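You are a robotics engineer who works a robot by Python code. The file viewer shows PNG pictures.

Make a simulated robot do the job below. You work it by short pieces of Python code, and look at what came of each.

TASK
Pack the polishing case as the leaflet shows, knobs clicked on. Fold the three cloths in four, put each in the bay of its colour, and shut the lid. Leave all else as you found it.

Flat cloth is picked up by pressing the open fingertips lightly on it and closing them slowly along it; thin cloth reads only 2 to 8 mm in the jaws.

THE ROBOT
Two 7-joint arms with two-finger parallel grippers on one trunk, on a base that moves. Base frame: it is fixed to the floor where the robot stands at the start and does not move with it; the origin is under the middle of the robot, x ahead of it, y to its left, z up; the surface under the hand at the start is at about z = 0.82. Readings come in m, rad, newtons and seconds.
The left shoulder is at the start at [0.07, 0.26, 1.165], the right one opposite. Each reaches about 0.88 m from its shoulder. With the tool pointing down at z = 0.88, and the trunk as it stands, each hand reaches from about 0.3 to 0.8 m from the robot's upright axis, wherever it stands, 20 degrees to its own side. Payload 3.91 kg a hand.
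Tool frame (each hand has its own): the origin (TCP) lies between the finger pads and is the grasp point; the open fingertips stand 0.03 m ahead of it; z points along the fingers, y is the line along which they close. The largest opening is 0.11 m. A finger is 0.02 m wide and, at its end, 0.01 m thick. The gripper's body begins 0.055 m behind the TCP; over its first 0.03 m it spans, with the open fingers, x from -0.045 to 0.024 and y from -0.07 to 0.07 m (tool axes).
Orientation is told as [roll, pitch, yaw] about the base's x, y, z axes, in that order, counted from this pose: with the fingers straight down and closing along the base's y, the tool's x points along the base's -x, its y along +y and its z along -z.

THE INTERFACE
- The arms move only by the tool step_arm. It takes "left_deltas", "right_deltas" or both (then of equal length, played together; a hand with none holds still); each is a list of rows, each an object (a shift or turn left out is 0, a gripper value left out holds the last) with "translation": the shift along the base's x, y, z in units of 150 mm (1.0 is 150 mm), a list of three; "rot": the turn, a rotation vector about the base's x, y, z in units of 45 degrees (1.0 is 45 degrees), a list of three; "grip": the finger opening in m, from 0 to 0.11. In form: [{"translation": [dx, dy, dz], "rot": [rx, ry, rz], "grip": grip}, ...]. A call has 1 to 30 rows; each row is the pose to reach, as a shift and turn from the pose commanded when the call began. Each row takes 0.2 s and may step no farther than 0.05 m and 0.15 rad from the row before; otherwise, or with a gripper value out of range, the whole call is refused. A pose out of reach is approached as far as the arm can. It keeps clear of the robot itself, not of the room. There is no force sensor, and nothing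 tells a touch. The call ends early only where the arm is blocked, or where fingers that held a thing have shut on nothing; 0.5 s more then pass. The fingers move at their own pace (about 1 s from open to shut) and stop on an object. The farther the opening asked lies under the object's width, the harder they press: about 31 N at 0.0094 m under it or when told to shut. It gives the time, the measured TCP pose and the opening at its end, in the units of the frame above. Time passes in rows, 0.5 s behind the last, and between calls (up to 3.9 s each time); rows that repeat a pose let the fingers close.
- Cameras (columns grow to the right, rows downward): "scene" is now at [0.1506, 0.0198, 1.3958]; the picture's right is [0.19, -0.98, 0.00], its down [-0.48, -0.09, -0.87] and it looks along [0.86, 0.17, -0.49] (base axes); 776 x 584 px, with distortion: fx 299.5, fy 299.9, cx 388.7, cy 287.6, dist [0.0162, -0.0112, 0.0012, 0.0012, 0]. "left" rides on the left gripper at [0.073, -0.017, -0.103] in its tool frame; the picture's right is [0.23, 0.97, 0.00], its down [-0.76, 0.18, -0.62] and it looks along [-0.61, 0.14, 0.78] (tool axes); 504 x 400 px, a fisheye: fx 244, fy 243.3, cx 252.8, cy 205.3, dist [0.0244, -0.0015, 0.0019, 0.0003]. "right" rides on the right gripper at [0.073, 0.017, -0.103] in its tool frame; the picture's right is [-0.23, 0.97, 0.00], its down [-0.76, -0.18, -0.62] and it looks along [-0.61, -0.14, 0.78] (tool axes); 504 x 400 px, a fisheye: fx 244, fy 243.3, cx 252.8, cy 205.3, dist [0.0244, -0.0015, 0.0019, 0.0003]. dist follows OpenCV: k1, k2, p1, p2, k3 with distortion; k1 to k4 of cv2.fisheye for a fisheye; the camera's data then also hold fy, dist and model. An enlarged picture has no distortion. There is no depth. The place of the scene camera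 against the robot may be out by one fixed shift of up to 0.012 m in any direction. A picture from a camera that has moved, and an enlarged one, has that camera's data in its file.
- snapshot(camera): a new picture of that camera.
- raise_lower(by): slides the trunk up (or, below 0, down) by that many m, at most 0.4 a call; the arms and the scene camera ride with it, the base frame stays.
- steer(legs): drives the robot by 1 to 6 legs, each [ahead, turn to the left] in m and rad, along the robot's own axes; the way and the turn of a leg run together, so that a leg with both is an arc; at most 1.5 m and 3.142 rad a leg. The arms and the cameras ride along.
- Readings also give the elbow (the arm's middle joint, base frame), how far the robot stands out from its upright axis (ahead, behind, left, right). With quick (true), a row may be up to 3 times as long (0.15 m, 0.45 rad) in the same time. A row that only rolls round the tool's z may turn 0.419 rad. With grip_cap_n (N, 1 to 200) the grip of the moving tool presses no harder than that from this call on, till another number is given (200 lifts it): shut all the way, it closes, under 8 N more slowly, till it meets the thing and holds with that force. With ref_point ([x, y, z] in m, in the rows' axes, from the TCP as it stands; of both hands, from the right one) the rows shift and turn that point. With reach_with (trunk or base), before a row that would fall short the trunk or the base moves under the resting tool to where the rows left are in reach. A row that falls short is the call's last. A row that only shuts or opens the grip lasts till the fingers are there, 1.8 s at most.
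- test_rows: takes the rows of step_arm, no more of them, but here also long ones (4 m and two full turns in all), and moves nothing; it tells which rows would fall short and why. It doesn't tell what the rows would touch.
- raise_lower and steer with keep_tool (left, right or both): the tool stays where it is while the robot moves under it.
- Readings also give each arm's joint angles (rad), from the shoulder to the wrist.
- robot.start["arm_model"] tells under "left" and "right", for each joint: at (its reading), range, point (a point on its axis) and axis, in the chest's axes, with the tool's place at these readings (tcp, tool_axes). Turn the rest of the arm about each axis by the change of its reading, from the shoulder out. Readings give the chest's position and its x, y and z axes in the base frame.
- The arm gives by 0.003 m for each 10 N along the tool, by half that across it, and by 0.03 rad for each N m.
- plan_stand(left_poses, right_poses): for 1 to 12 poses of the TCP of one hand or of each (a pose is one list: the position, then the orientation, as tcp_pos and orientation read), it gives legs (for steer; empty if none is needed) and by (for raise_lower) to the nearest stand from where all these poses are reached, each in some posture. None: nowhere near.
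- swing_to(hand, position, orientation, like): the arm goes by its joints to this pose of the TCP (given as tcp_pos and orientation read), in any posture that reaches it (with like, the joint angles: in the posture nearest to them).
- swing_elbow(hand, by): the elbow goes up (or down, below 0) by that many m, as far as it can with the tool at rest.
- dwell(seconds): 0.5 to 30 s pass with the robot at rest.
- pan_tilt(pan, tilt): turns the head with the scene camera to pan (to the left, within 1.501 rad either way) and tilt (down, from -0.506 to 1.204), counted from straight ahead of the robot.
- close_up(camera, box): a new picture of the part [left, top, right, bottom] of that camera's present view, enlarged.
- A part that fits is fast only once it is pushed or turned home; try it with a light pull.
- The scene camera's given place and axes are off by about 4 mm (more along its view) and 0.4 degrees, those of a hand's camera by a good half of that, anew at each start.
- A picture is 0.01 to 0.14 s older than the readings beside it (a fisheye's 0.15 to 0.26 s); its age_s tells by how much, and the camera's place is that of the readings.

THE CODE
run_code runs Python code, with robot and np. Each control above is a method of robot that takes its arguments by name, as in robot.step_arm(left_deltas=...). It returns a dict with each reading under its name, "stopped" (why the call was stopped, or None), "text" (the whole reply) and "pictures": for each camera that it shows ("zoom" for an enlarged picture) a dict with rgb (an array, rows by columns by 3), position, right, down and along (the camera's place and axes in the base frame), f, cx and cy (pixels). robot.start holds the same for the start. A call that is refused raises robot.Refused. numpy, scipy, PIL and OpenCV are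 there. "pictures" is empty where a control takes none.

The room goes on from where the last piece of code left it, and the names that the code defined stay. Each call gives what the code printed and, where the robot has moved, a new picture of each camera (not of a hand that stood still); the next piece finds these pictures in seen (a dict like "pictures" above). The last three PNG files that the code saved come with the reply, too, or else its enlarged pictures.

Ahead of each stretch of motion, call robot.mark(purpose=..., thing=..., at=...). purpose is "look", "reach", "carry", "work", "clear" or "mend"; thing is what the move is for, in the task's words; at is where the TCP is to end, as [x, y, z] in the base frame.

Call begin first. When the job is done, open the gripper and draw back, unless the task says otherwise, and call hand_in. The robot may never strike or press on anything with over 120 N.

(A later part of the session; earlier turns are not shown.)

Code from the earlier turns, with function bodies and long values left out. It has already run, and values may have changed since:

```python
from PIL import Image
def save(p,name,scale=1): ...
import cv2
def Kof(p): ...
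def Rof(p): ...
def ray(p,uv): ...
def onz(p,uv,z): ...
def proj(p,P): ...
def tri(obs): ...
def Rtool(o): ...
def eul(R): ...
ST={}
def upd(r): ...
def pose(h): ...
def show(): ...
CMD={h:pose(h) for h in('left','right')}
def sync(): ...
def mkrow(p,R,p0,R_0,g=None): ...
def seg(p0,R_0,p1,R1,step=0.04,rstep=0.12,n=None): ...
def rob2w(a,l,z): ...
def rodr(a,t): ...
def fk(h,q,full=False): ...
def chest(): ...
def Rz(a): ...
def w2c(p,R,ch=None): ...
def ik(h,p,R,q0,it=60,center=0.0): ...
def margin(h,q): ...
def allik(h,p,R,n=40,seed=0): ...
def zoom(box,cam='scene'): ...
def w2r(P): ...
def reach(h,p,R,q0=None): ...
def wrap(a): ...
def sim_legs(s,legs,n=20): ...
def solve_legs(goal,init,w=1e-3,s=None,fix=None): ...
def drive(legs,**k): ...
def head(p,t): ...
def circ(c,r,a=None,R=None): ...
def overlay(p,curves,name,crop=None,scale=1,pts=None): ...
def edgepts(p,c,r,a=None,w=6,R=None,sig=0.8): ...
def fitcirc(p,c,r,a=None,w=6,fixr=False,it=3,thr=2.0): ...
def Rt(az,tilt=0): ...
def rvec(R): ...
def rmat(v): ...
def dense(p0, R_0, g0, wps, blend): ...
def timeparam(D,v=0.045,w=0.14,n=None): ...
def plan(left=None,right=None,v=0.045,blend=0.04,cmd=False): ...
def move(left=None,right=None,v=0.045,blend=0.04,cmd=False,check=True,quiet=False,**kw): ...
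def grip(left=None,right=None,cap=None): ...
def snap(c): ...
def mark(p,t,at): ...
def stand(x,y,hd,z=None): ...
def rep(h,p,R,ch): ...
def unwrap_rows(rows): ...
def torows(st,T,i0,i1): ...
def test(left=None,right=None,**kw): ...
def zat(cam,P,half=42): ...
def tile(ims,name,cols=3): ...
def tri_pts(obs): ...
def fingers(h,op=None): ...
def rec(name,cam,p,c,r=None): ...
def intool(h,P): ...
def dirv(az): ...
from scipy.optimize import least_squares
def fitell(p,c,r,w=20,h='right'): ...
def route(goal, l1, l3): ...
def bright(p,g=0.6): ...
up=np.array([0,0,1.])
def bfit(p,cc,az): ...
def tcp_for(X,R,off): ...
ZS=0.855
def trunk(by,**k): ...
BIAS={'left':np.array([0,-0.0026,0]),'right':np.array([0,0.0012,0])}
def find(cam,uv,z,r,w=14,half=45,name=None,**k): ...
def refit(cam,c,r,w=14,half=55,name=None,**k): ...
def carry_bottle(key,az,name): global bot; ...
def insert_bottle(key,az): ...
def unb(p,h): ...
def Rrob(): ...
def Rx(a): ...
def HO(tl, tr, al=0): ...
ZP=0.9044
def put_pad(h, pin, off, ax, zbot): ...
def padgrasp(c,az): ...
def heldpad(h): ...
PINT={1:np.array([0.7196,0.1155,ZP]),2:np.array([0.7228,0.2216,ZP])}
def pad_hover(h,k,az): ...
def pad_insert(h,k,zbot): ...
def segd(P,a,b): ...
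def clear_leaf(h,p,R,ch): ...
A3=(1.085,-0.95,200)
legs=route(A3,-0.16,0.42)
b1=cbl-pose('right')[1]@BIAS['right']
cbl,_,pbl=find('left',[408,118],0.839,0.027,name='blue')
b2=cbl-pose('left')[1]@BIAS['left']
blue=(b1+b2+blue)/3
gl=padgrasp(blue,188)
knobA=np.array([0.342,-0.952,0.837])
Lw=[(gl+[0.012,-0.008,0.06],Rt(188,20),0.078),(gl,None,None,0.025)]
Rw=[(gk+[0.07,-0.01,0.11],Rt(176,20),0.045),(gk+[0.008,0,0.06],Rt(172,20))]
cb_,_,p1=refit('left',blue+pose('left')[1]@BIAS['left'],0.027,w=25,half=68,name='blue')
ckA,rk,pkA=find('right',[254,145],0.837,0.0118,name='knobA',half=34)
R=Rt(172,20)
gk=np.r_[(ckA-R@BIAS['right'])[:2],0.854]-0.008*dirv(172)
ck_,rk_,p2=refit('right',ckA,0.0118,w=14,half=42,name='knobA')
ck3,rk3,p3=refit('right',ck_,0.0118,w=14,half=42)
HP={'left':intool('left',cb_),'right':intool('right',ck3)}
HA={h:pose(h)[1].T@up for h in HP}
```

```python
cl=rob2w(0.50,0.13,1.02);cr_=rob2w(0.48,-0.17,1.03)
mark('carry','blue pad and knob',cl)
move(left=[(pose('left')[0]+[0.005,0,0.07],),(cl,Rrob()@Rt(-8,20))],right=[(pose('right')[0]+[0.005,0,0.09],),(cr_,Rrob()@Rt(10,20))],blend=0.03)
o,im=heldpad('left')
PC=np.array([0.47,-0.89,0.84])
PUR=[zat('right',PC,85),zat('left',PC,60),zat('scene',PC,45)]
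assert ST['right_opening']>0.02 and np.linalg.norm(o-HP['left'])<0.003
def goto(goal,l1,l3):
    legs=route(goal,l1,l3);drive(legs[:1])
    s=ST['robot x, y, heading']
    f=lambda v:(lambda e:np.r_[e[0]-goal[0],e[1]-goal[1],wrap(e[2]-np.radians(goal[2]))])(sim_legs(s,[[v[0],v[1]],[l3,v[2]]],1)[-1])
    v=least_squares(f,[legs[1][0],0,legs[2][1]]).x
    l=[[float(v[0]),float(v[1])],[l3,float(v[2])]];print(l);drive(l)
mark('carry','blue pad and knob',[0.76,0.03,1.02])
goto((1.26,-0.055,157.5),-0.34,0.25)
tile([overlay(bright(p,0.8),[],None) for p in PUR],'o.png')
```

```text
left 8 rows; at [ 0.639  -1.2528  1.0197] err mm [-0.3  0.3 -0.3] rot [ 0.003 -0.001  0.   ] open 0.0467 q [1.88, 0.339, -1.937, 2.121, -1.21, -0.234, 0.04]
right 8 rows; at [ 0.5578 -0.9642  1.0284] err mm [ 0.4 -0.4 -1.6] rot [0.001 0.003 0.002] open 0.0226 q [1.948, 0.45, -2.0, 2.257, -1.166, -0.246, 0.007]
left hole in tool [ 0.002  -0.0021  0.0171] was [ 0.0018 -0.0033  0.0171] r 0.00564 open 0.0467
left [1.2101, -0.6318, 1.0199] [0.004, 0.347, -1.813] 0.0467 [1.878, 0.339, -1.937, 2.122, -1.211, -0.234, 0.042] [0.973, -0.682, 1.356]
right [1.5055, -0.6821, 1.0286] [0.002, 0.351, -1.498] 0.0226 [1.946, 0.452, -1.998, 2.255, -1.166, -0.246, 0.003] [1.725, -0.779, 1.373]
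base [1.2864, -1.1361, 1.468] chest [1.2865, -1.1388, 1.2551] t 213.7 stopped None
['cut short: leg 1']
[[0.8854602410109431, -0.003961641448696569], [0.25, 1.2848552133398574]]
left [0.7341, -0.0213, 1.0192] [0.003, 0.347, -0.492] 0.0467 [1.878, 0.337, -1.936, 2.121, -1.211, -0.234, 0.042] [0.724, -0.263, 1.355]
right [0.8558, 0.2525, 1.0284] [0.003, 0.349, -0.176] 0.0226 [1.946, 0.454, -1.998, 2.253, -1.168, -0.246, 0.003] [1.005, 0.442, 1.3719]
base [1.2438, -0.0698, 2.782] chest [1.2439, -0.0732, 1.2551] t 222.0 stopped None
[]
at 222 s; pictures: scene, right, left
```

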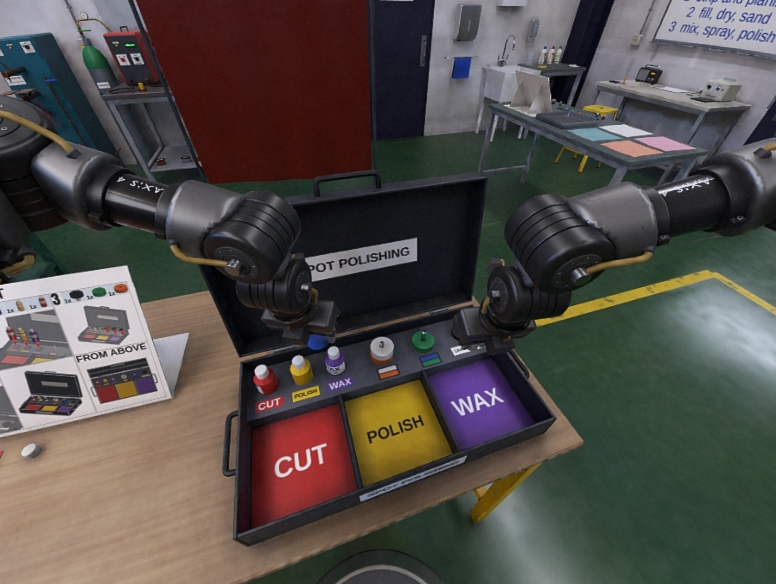

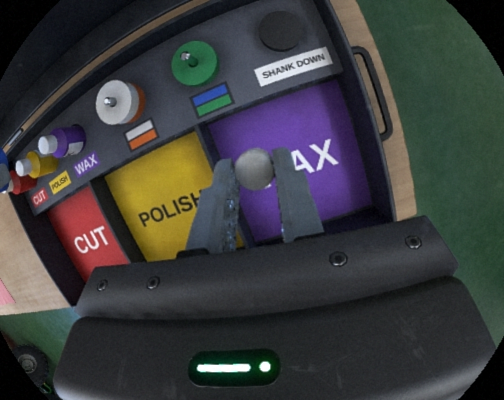

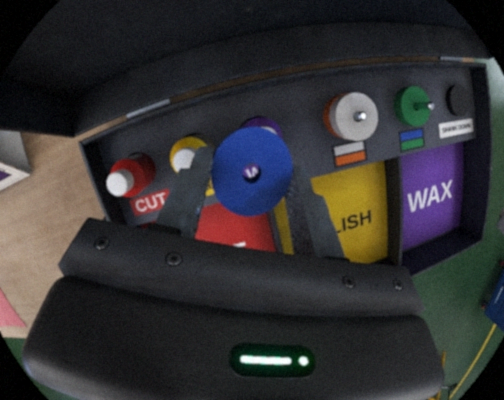

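```python
PINT[2]=np.array([0.7243,0.2213,ZP]);PINT[1]=np.array([0.7205,0.116,ZP])
hv,Rh=pad_hover('left',2,150)
Lw=[(hv+[0,-0.05,0.03],),(hv,Rh)]
Rw=[(pose('right')[0]+[0.04,0.10,0],)]
t=test(Lw+[(tcp_for(PINT[2]+[0,0,0.03],Rh,HP['left']),),(tcp_for(PINT[2]+[0,0,-0.012],Rh,HP['left']),)],Rw);print(t)
assert 'every row' in t[1]
mark('carry','blue pad',tcp_for(PINT[2]-[0,0,0.012],Rh,HP['left']))
move(Lw,Rw)
pad_insert('left',2,ZS+0.018)
```

```text
(8, 'every row is in reach')
left 7 rows; at [0.7671 0.1985 0.963 ] err mm [1.3 0.4 0.2] rot [-0.     0.005  0.001] open 0.0467 q [1.717, -0.239, -1.955, 1.391, -1.152, -0.138, -0.094]
right 7 rows; at [0.8966 0.3527 1.0286] err mm [0.8 0.2 0.2] rot [-0.001  0.002  0.   ] open 0.0226 q [1.976, 0.796, -2.053, 2.295, -1.145, -0.246, -0.309]
pin [0.7241 0.2182 0.9044] 0.0029908521675258274 expected [0.723  0.219  0.9044]
left hole in tool [ 0.0014 -0.0017  0.0169] was [ 0.0018 -0.0033  0.0171] r 0.0056 open 0.0467
left 4 rows; at [0.7306 0.2161 0.9434] err mm [-0.6  0.   0.6] rot [ 0.001 -0.    -0.   ] open 0.0467 q [1.665, -0.274, -2.009, 1.18, -1.084, -0.087, -0.246]
pin - hole bottom mm [ 0.6103 -0.0619 -5.6129]
left 2 rows; at [0.731  0.2165 0.9302] err mm [-0.2  0.5 -0.6] rot [-0.001  0.     0.   ] open 0.0467 q [1.641, -0.279, -2.023, 1.162, -1.07, -0.099, -0.255]
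shift in hand mm [ 0.1606 -0.0909  0.0595] 0.005645025227507174 pin-hole [ 0.2267 -0.4323  7.5855]
left 2 rows; at [0.7319 0.2163 0.9078] err mm [ 0.9 -0.2  0.4] rot [0.001 0.    0.002] open 0.0465 q [1.597, -0.288, -2.047, 1.134, -1.042, -0.122, -0.269]
at 227 s; pictures: scene, right, left, o2.png, o.png
```

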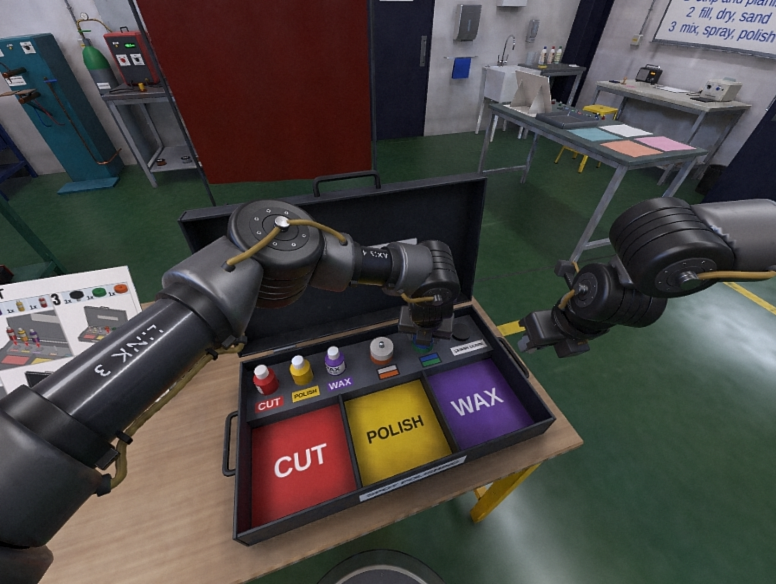

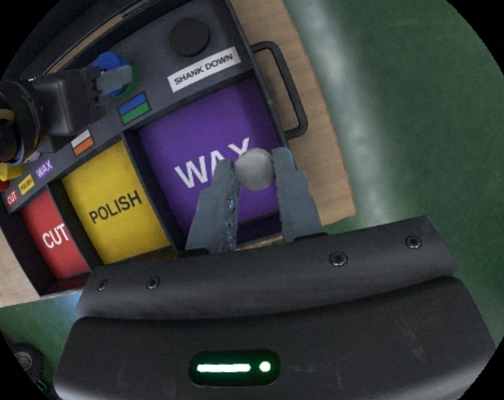

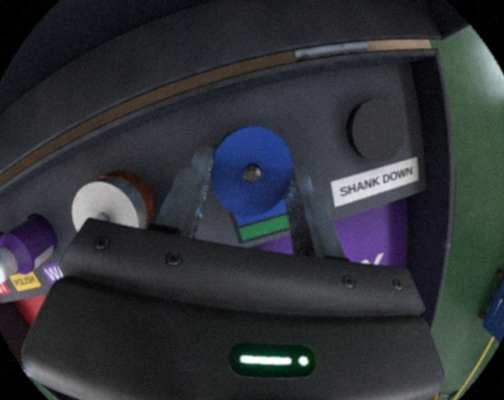

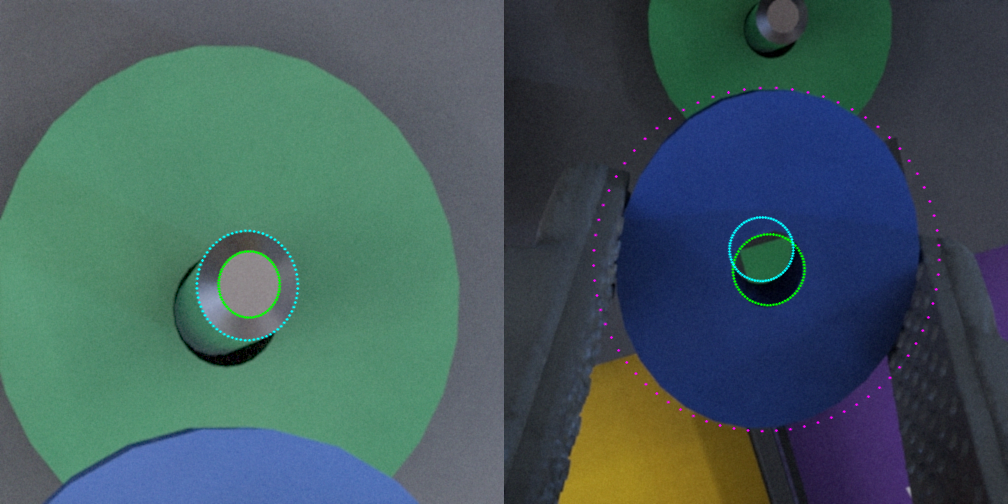

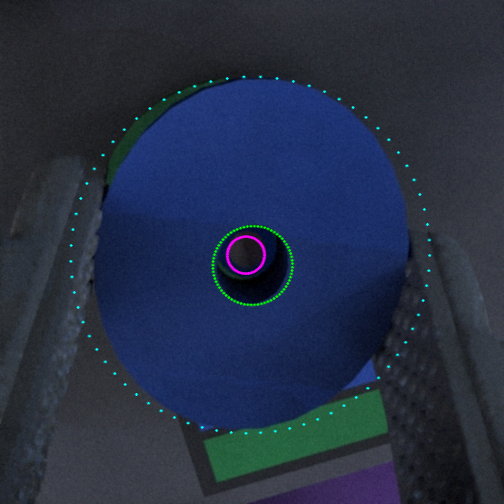

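```python
P,R=pose('left')
knobB=np.array([0.686,-0.5965,0.837]);gk=np.r_[knobB[:2],0.854]-0.008*dirv(205)
Lw=[(P+[0.003,0,0.065],),(np.array([0.75,-0.2,0.985]),Rt(172,20),0.05),(np.array([0.73,-0.39,0.935]),Rt(190,20),0.045),(gk+[0.008,0.004,0.06],Rt(205,20))]
KH=0.016
def knob_hover(h,k,az):
    R=Rt(az,20);return tcp_for(PINT[k]+R@BIAS[h]-0.024*dirv(az)+[0,0,KH+0.015],R,HP[h]),R
hv,Rh=knob_hover('right',2,176)
Pr=pose('right')[0]
Rw=[(Pr+[-0.01,-0.01,0],None,None,0.004),(hv+[0.015,0.02,0.03],Rh),(hv,Rh,None,0.02)]
print(test(Lw+[(gk,)],Rw,blend=0.03))
mark('clear','blue pad',P+[0,0,0.065])
grip(left=0.066)
mark('carry','knob',tcp_for(PINT[2]+[0,0,0.005],Rh,HP['right']))
move(Lw,Rw,blend=0.03)
def pin_find(h,k):
    c0=PINT[k]+pose(h)[1]@BIAS[h];p=zat(h,c0,30);best=None
    for dx in(-0.002,0,0.002):
        for dy in(-0.002,0,0.002):
            c1,r1,e=fitcirc(p,c0+[dx,dy,0],0.003,w=10);sc=e+abs(r1-0.003)
            if best is None or sc<best[0]: best=(sc,c1,r1)
    _,c1,r1=best;print('pin',c1,r1,'expected',c0)
    return c1,overlay(bright(p),[circ(c1,r1),circ(c1-[0,0,0.002],0.005)],None)
def heldknob(h):
    P,R=pose(h);c=P+R@HP[h];p=zat(h,c,42);c2,r2,e=fitcirc(p,c,0.0118,w=10);print(h,'knob in tool',intool(h,c2),'was',HP[h],'r',round(r2,5),'open',ST[h+'_opening'],'axis',R@HA[h])
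    return intool(h,c2),overlay(bright(p,0.8),[circ(c2,r2),circ(c2-KH*R@HA[h],r2)],None)
pin,i1=pin_find('right',2);off,i2=heldknob('right')
ps=zat('scene',pose('right')[0]-[0,0,0.03],36)
tile([i1,i2,overlay(bright(ps),[],None)],'o.png')
```

```text
(22, 'every row is in reach')
left opening 0.0655 None
left 21 rows; at [ 0.7003 -0.5897  0.9141] err mm [-1.  -0.6  0.1] rot [ 0.    -0.005 -0.001] open 0.0445 q [1.904, 1.726, -2.169, 1.833, -1.096, -0.382, -0.733]
right 21 rows; at [0.7568 0.2194 0.9534] err mm [0.  0.4 0.3] rot [ 0.002 -0.002 -0.001] open 0.0226 q [1.731, 0.29, -2.014, 1.803, -1.026, -0.264, -0.374]
pin [0.7233 0.2231 0.9044] 0.0030277319542611502 expected [0.7244 0.2225 0.9044]
right knob in tool [0.0021 0.0011 0.0196] was [0.002  0.0012 0.0195] r 0.01181 open 0.0226 axis [-0.0001 -0.0019  1.    ]
at 233 s; pictures: scene, right, left
```

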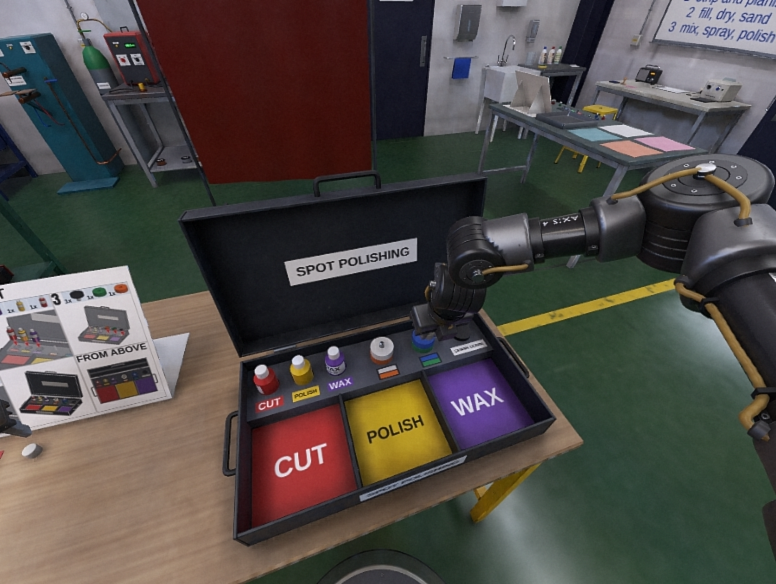

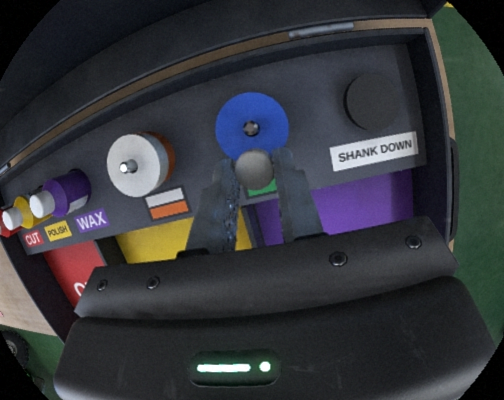

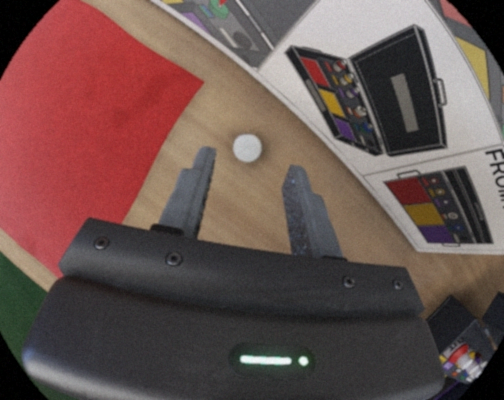

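```python
def kstate(h):
    P,R=pose(h);b=P+R@KB;print('  depth mm %.1f  side mm'%((pin[2]-b[2])*1000),((b-pin)[:2]*1000).round(1),'give mm',((P-CMD[h][0])*1000).round(1));return (pin[2]-b[2]),(P-CMD[h][0])[2]
def knob_start(h):
    global KB
    P,R=pose(h);KB=off-KH*HA[h]
    move(**{h:[(tcp_for(pin+[0,0,0.012],R,KB),R),(tcp_for(pin+[0,0,0.004],R,KB),R,None,0.008)]},v=0.02,blend=0.006,quiet=True)
    P,R1=pose(h);d=pin-(P+R1@KB);print('pin - knob bottom mm',d*1000)
    move(**{h:[(P+[d[0],d[1],-0.002],R1),(P+[d[0],d[1],d[2]-0.005],R1)]},v=0.005,blend=0.001,quiet=True)
    return kstate(h)
def kpush(h,dz,v=0.004):
    P,R=CMD[h];move(**{h:[(P+[0,0,-dz],R)]},v=v,cmd=True,quiet=True);return kstate(h)
mark('work','knob (click on)',tcp_for(pin-[0,0,0.012],pose('right')[1],off-KH*HA['right']))
d,g=knob_start('right')
if g<0.001: d,g=kpush('right',0.008)
o,i2=heldknob('right');ps=zat('scene',pin,36)
tile([i2,overlay(bright(ps),[],None)],'o.png')
```

```text
pin - knob bottom mm [-0.1884 -0.267  -4.2   ]
  depth mm 5.4  side mm [-0.  -0.3] give mm [-0.  -0.2 -0.4]
  depth mm 7.5  side mm [-0.2 -0.4] give mm [ 0.1 -0.4  5.4]
right knob in tool [0.002  0.0011 0.0196] was [0.002  0.0012 0.0195] r 0.01184 open 0.0226 axis [ 0.0088 -0.0035  1.    ]
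at 235 s; pictures: scene, right, o.png
```

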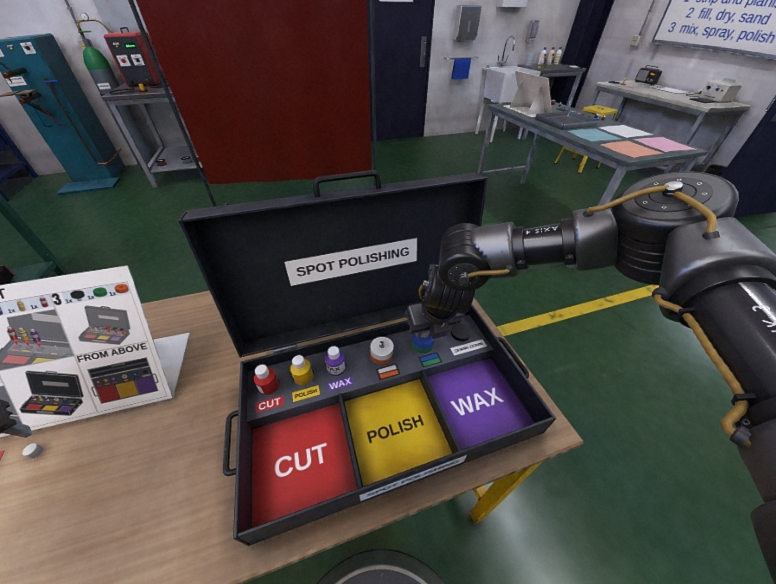

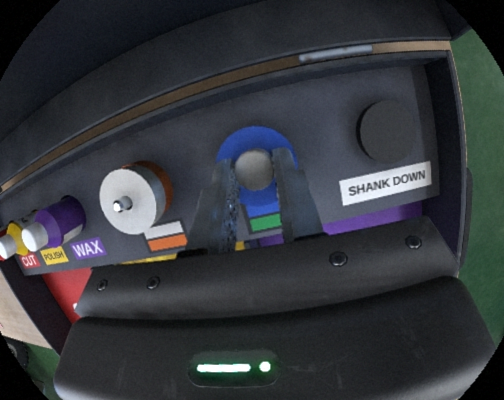

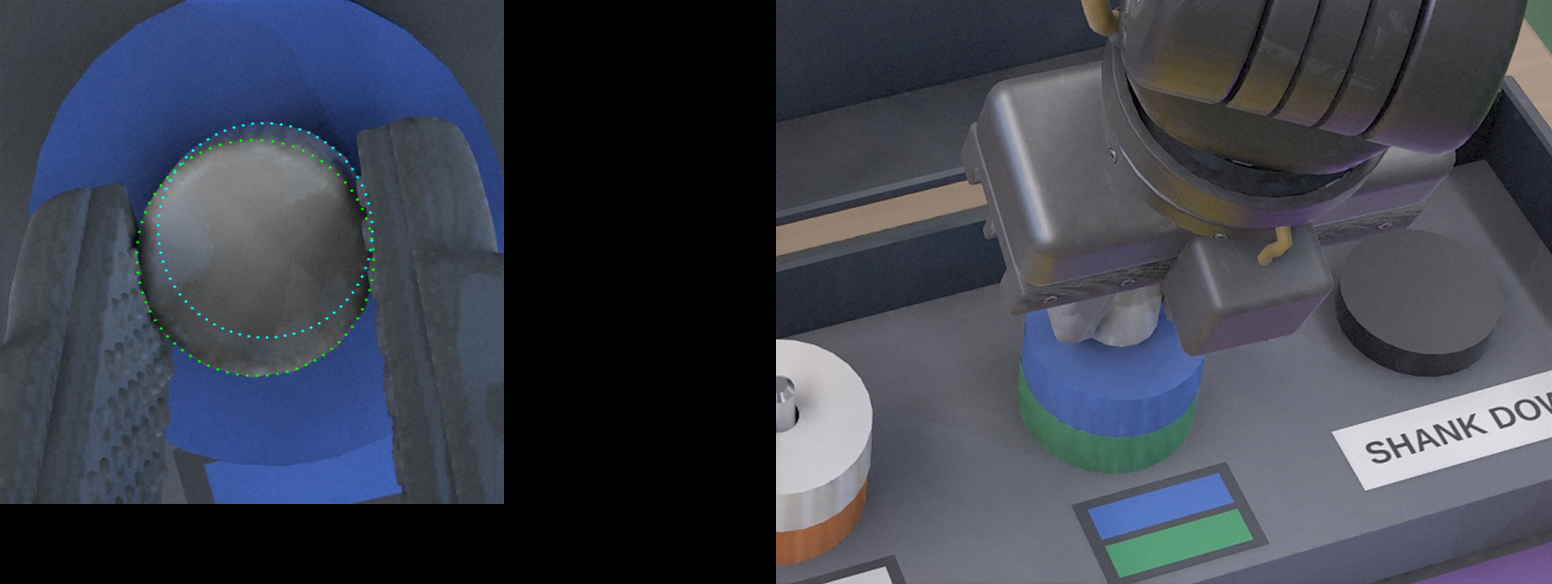

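```python
d,g=kpush('right',0.004,v=0.002)
if d<0.009: d,g=kpush('right',0.003,v=0.002)
o,i2=heldknob('right');ps=zat('scene',pin,36)
tile([i2,overlay(bright(ps),[],None)],'o.png')
```

```text
depth mm 8.6  side mm [ 0.  -0.6] give mm [ 0.4 -0.6  8.3]
  depth mm 9.4  side mm [-0.1 -0.5] give mm [ 0.4 -0.6 10.5]
right knob in tool [0.0021 0.0011 0.0196] was [0.002  0.0012 0.0195] r 0.01189 open 0.0226 axis [ 0.0137 -0.0048  0.9999]
at 237 s; pictures: scene, o.png
```

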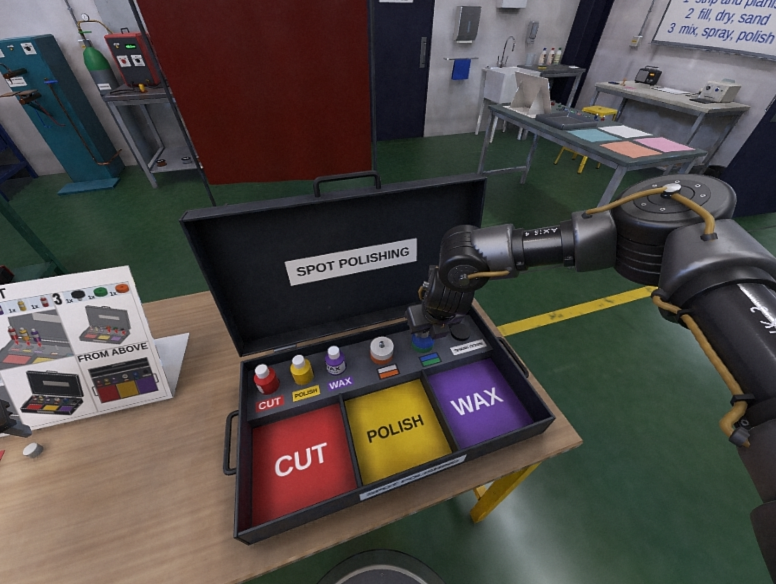

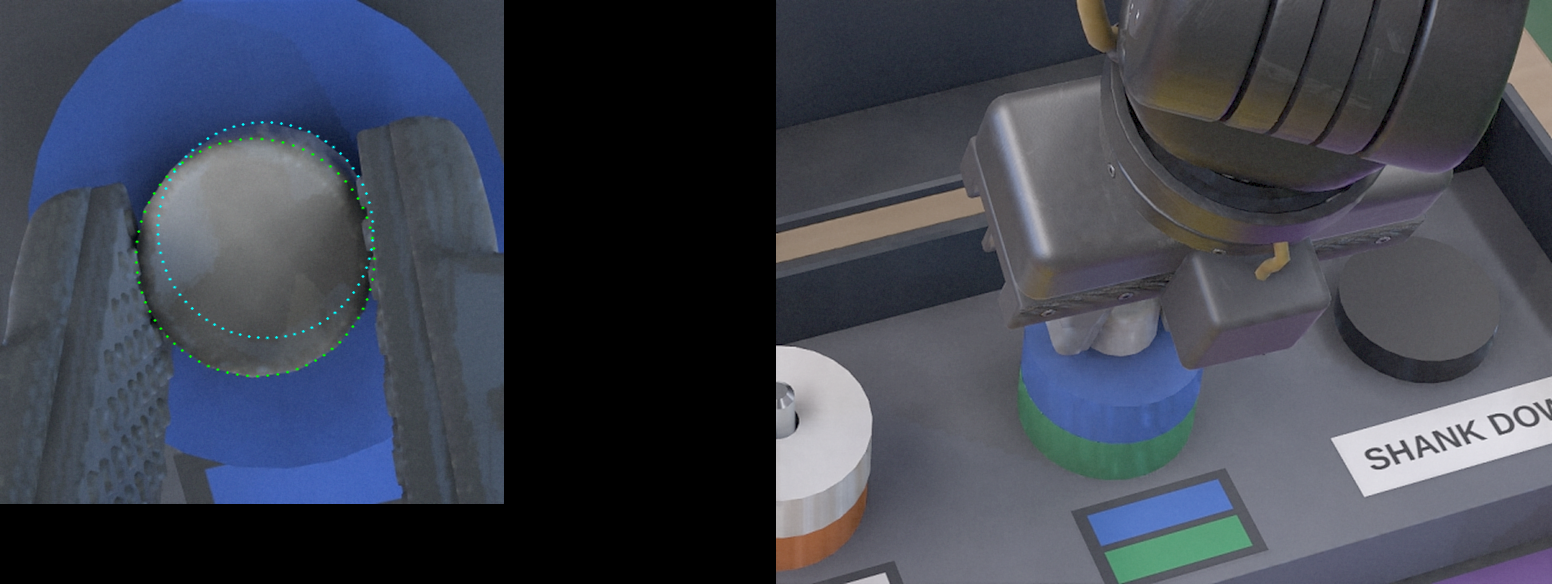

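```python
mark('work','knob (light pull to check)',CMD['right'][0]+[0,0,0.017])
d,g=kpush('right',-0.0135,v=0.005)
d,g=kpush('right',-0.003,v=0.002)
o,i2=heldknob('right');ps=zat('scene',pin,36)
tile([i2,overlay(bright(ps),[],None)],'o.png')
```

```text
depth mm 9.4  side mm [ 0.  -0.5] give mm [-0.  -0.5 -2.9]
  depth mm 9.5  side mm [ 0.  -0.5] give mm [-0.2 -0.4 -5.9]
right knob in tool [0.0017 0.0009 0.0195] was [0.002  0.0012 0.0195] r 0.01192 open 0.0224 axis [-0.007   0.0005  1.    ]
at 238 s; pictures: scene, o.png
```

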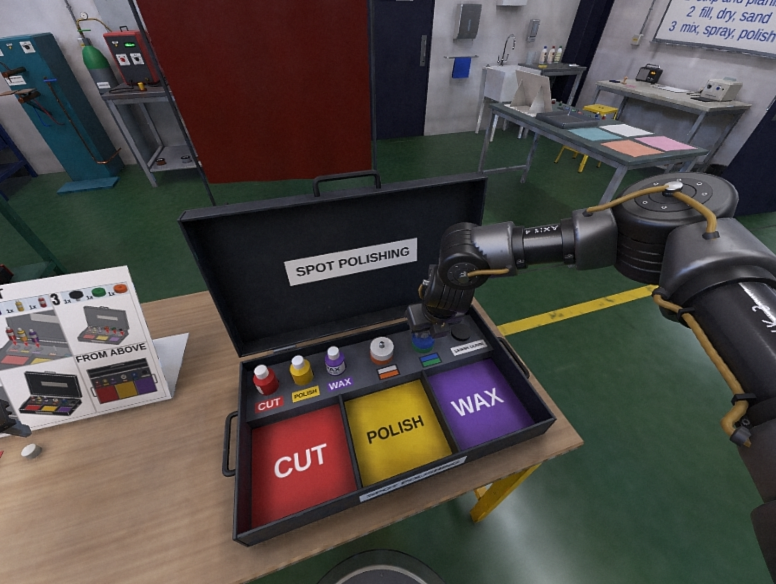

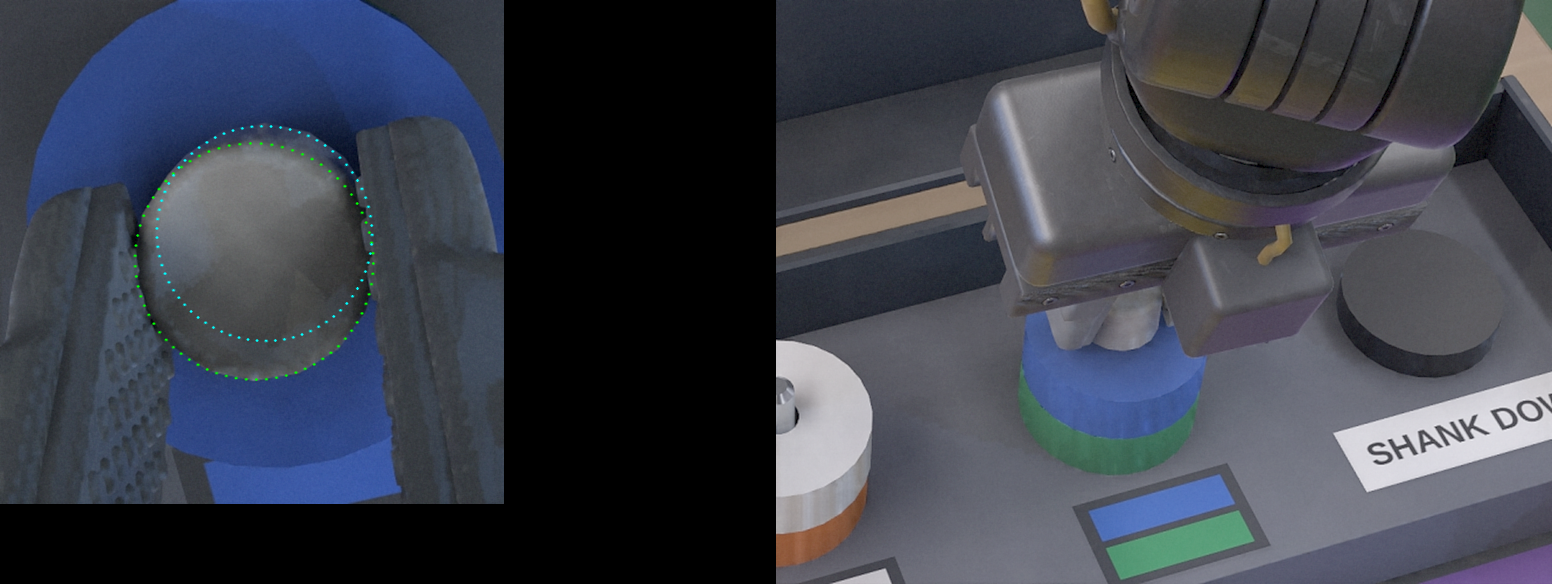

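```python
d,g=kpush('right',0.0058,v=0.006)
P,R=pose('right')
ckB,rk,pkB=find('left',[247,148],0.837,0.0118,name='knobB',half=34)
Rk=Rt(205,20);gk=np.r_[(ckB-Rk@BIAS['left'])[:2],0.854]-0.008*dirv(205)
cp=rob2w(0.47,-0.24,1.02)
mark('clear','knob',cp)
grip(right=0.045)
mark('reach','second knob',gk)
move(left=[(gk+[0.001,0,0.025],Rk),(gk,Rk,None,0.018)],right=[(P+[0.003,0,0.05],None,None,0.03),(cp,Rrob()@Rt(5,20))],blend=0.02)
ck_,rk_,p2=refit('left',ckB,0.0118,w=14,half=42,name='knobB');print(intool('left',ck_))
assert abs(intool('left',ck_)[1]+0.0024)<0.004
grip(left=0.0)
ck3,rk3,p3=refit('left',ck_,0.0118,w=14,half=42);print(intool('left',ck3))
HP={'left':intool('left',ck3)};HA={'left':pose('left')[1].T@up}
ps=zat('scene',(PINT[1]+PINT[2])/2,40);pr_=zat('right',PINT[2],34)
tile([overlay(p3,[circ(ck3,rk3),circ(ck3-[0,0,0.016],rk3)],None),overlay(bright(ps,0.8),[],None),overlay(bright(pr_,0.8),[],None)],'o.png')
```

```text
depth mm 9.4  side mm [ 0.1 -0.5] give mm [-0.  -0.5 -0.1]
knobB left [ 0.6878 -0.5996  0.837 ] r 0.0117 res 7e-05
right opening 0.0454 None
left 7 rows; at [ 0.6946 -0.5938  0.8535] err mm [ 0.6  0.1 -0.5] rot [ 0.003  0.001 -0.001] open 0.0445 q [1.682, 1.621, -2.267, 1.733, -0.754, -0.356, -0.75]
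right 7 rows; at [0.8893 0.3204 1.0198] err mm [ 1.   0.2 -0.2] rot [-0.004  0.003  0.005] open 0.0454 q [1.937, 0.668, -2.033, 2.314, -1.183, -0.29, -0.068]
knobB left [ 0.6863 -0.6004  0.837 ] r 0.01147 res 0.00011
[ 0.004  -0.0025  0.019 ]
left opening 0.0224 None
None left [ 0.6864 -0.6     0.837 ] r 0.01155 res 0.00014
[ 0.0031 -0.0021  0.0191]
at 243 s; pictures: scene, right, left
```

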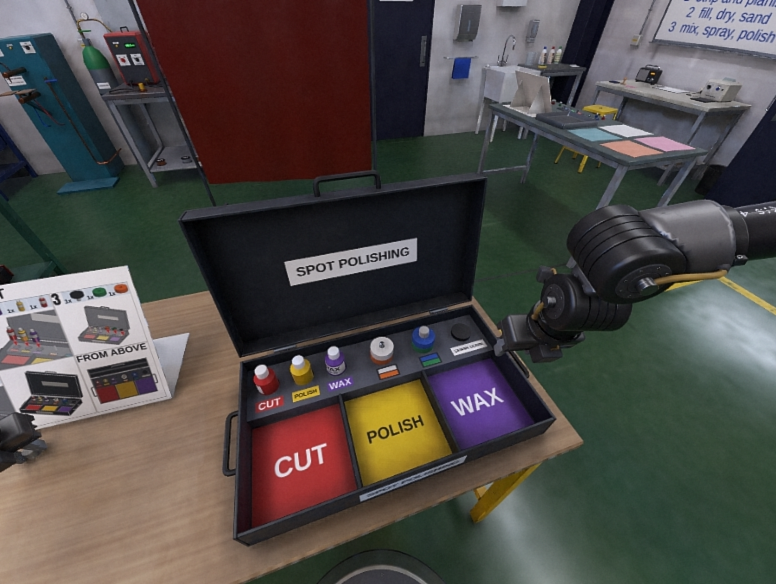

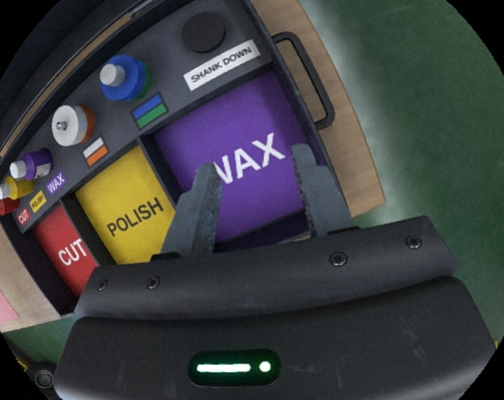

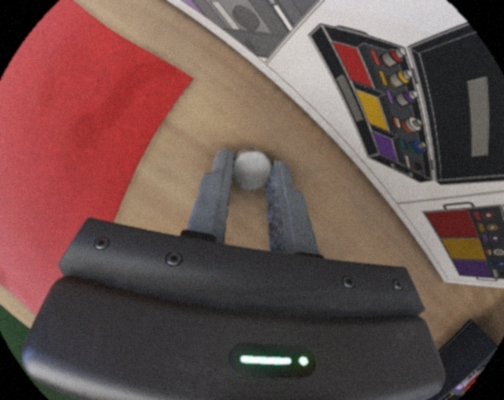

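View /workdir/runs/start0/o.png

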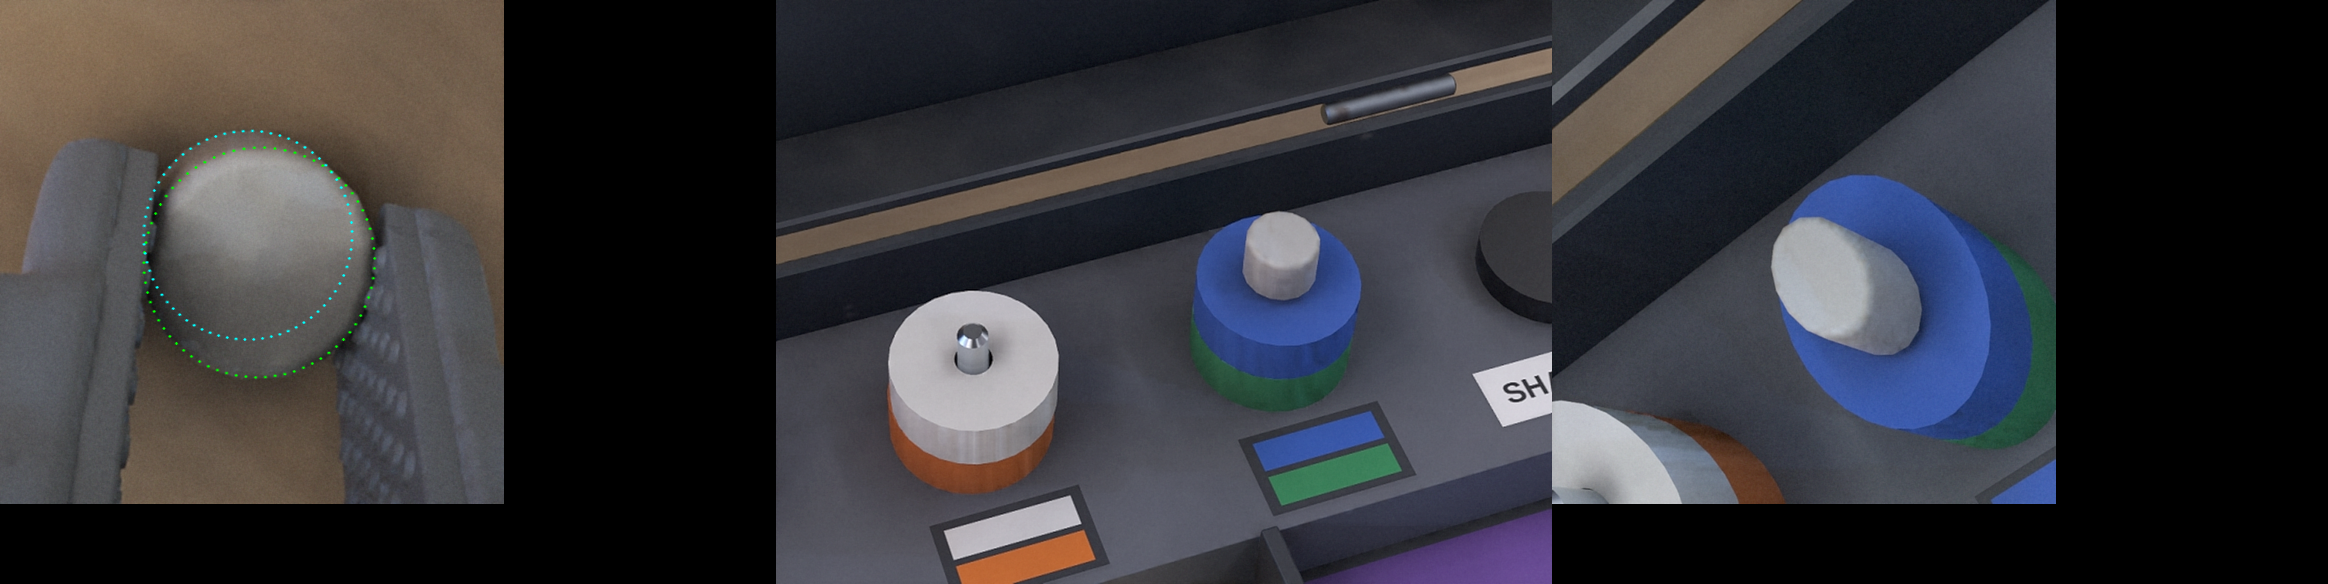

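```python
z=zoom([375,85,455,165],'left')
im=cv2.rotate(z['rgb'],cv2.ROTATE_90_COUNTERCLOCKWISE)
Image.fromarray(cv2.resize(im,None,fx=1.6,fy=1.6,interpolation=cv2.INTER_CUBIC)).save('o3.png')
```

```text
at 243 s; pictures: o3.png
```

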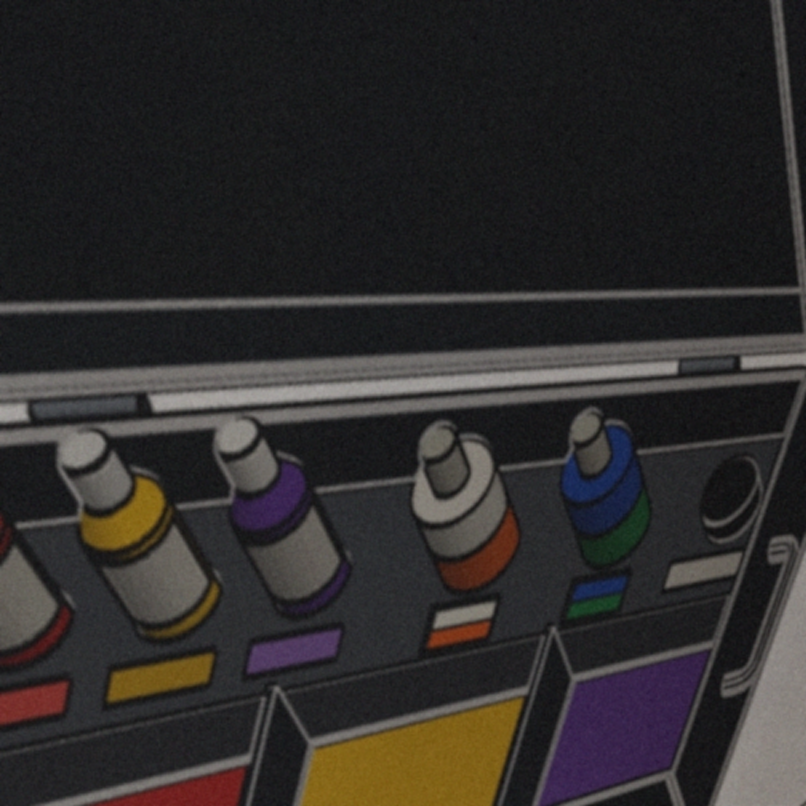

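```python
P,R=pose('left')
hv,Rh=knob_hover('left',1,155)
Lw=[(np.r_[P[:2]+[0.004,0.008],0.895],),(np.array([0.73,-0.39,0.925]),Rt(190,20)),(np.array([0.75,-0.225,0.985]),Rt(170,20)),(np.r_[hv[:2]+[0.0,-0.04],0.985],Rh),(hv,Rh,None,0.025)]
mark('carry','second knob',tcp_for(PINT[1]+[0,0,0.008],Rh,HP['left']))
move(left=Lw,blend=0.03)
pin,i1=pin_find('left',1);off,i2=heldknob('left')
tile([i1,i2],'o2.png')
assert np.linalg.norm(off-HP['left'])<0.001
mark('work','second knob (click on)',tcp_for(pin-[0,0,0.008],pose('left')[1],off-KH*HA['left']))
d,g=knob_start('left')
if g<0.0012: d,g=kpush('left',0.011)
o,i2=heldknob('left');ps=zat('scene',pin,36)
tile([i2,overlay(bright(ps),[],None)],'o.png')
```

```text
left 19 rows; at [0.7514 0.1022 0.9522] err mm [ 0.8  0.8 -0.1] rot [0.001 0.002 0.   ] open 0.0224 q [1.724, -0.014, -1.974, 1.726, -1.175, -0.26, 0.077]
pin [0.7213 0.1132 0.9044] 0.002978600004828894 expected [0.7194 0.1136 0.9044]
left knob in tool [ 0.0026 -0.0024  0.0189] was [ 0.0031 -0.0021  0.0191] r 0.01204 open 0.0224 axis [0.003  0.0017 1.    ]
pin - knob bottom mm [ 0.6256 -0.1921 -4.8248]
  depth mm 5.4  side mm [-0.5 -0.1] give mm [-0.4 -0.1 -0.5]
  depth mm 8.4  side mm [-0.8  0.1] give mm [-0.3 -0.1  7.4]
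left knob in tool [ 0.0026 -0.002   0.0189] was [ 0.0031 -0.0021  0.0191] r 0.01176 open 0.0224 axis [ 0.0184 -0.0054  0.9998]
at 250 s; pictures: scene, left, o2.png, o.png
```

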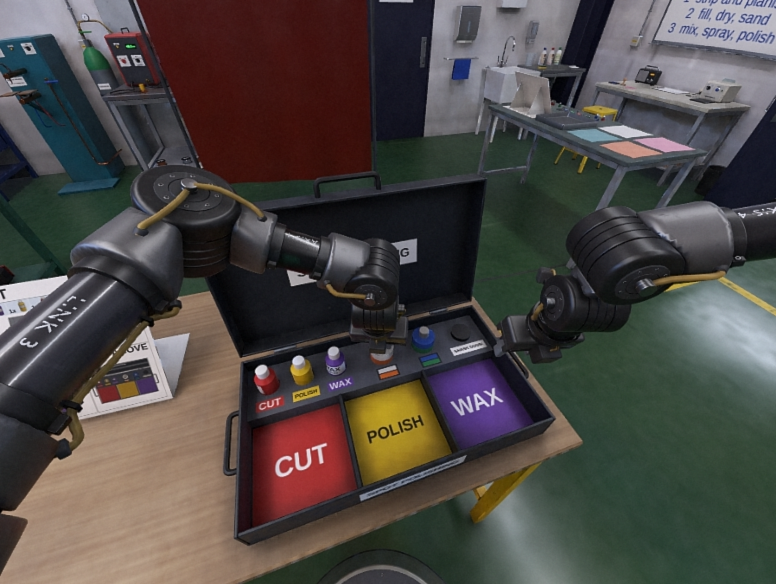

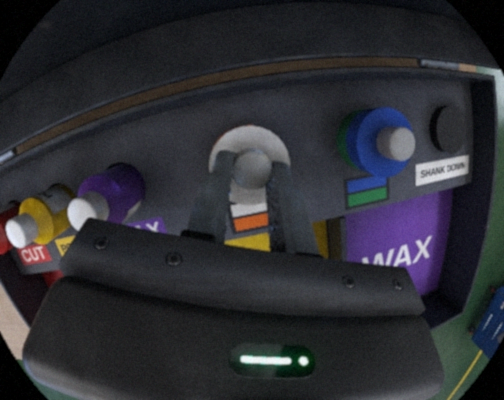

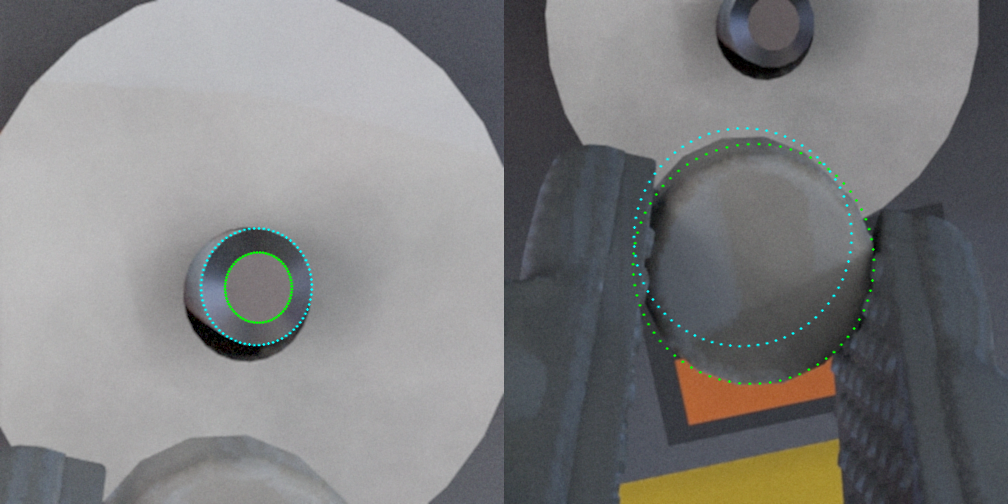

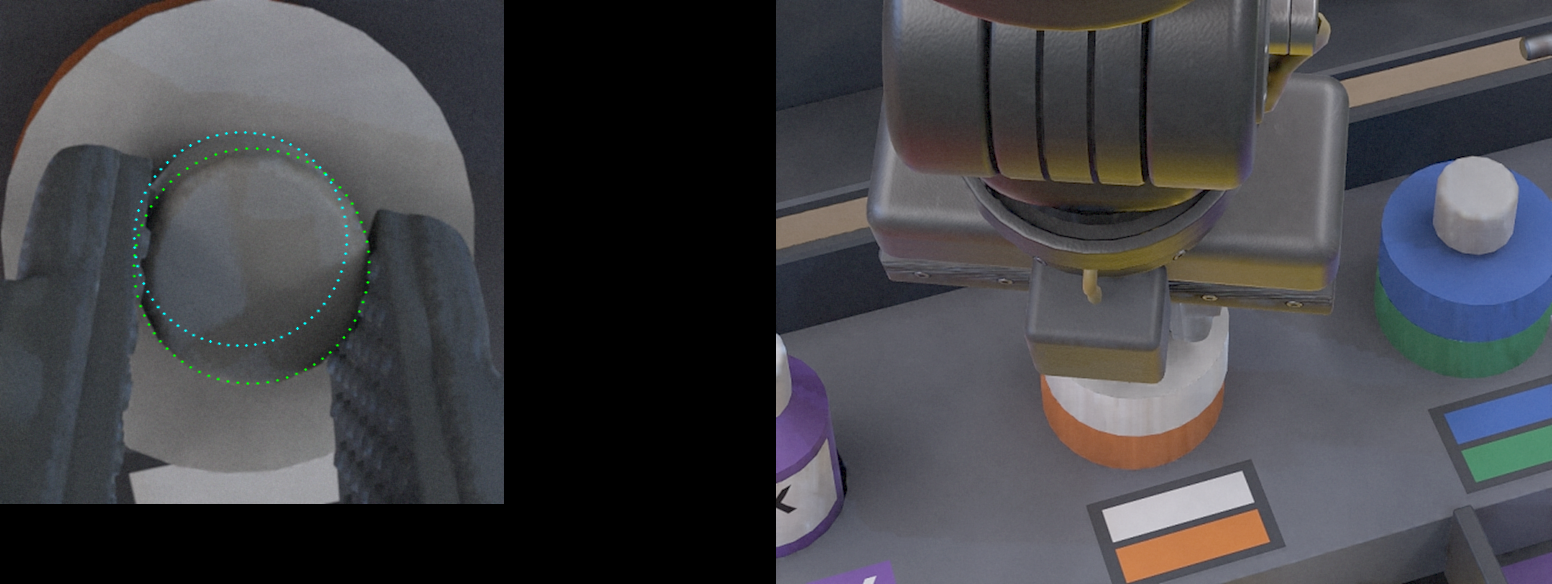

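```python
d,g=kpush('left',0.003,v=0.002)
mark('work','second knob (light pull to check)',CMD['left'][0]+[0,0,0.014])
d,g=kpush('left',-(g+0.004),v=0.005)
o,i2=heldknob('left')
```

```text
depth mm 10.9  side mm [-1.   0.1] give mm [-0.5 -0.1  7.9]
  depth mm 10.8  side mm [-0.9 -0.1] give mm [-0.8 -0.  -3.7]
left knob in tool [ 0.0023 -0.0016  0.0188] was [ 0.0031 -0.0021  0.0191] r 0.0119 open 0.0224 axis [0.0038 0.0034 1.    ]
at 252 s; pictures: scene, 530_zoom.png
```

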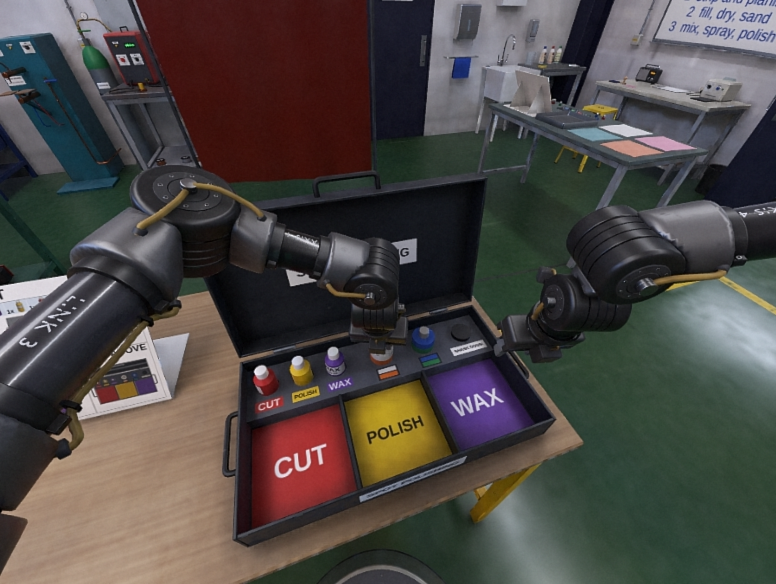

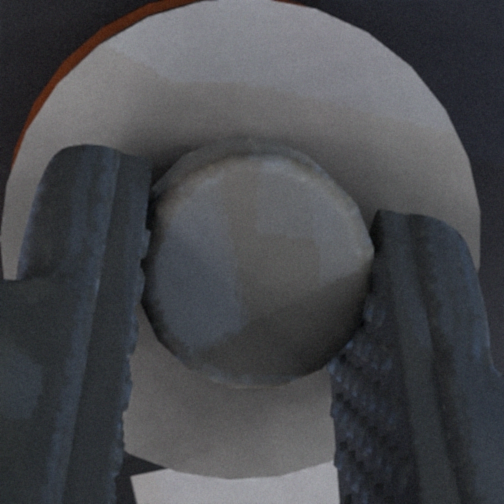

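```python
d,g=kpush('left',0.0036,v=0.006)
P,R=pose('left')
cl=rob2w(0.48,0.20,1.03)
mark('clear','second knob',cl)
grip(left=0.045)
move(left=[(P+[0.003,0,0.05],None,None,0.03),(cl,Rrob()@Rt(-5,20))],blend=0.02)
ps=zat('scene',(PINT[1]+PINT[2])/2,36);pl_=zat('left',(PINT[1]+PINT[2])/2,42);pr_=zat('right',(PINT[1]+PINT[2])/2,50)
ims=[]
for p_,h in((pl_,'left'),(pr_,'right')):
    p_=unb(p_,h);ims.append(overlay(bright(p_,0.8),[circ(PINT[k]+[0,0,0.008],0.0118) for k in(1,2)]+[circ(np.r_[PINT[k][:2],0.891],0.027) for k in(1,2)],None,scale=1.3))
tile([overlay(bright(ps,0.8),[],None)]+ims,'o.png')
```

```text
depth mm 10.9  side mm [-0.9 -0. ] give mm [-0.8 -0.  -0.2]
left opening 0.0454 None
left 8 rows; at [ 0.7239 -0.0881  1.0298] err mm [-0.2 -0.  -0.2] rot [ 0.003 -0.009 -0.001] open 0.0454 q [1.936, 0.517, -1.984, 2.241, -1.199, -0.232, 0.016]
at 256 s; pictures: scene, left
```

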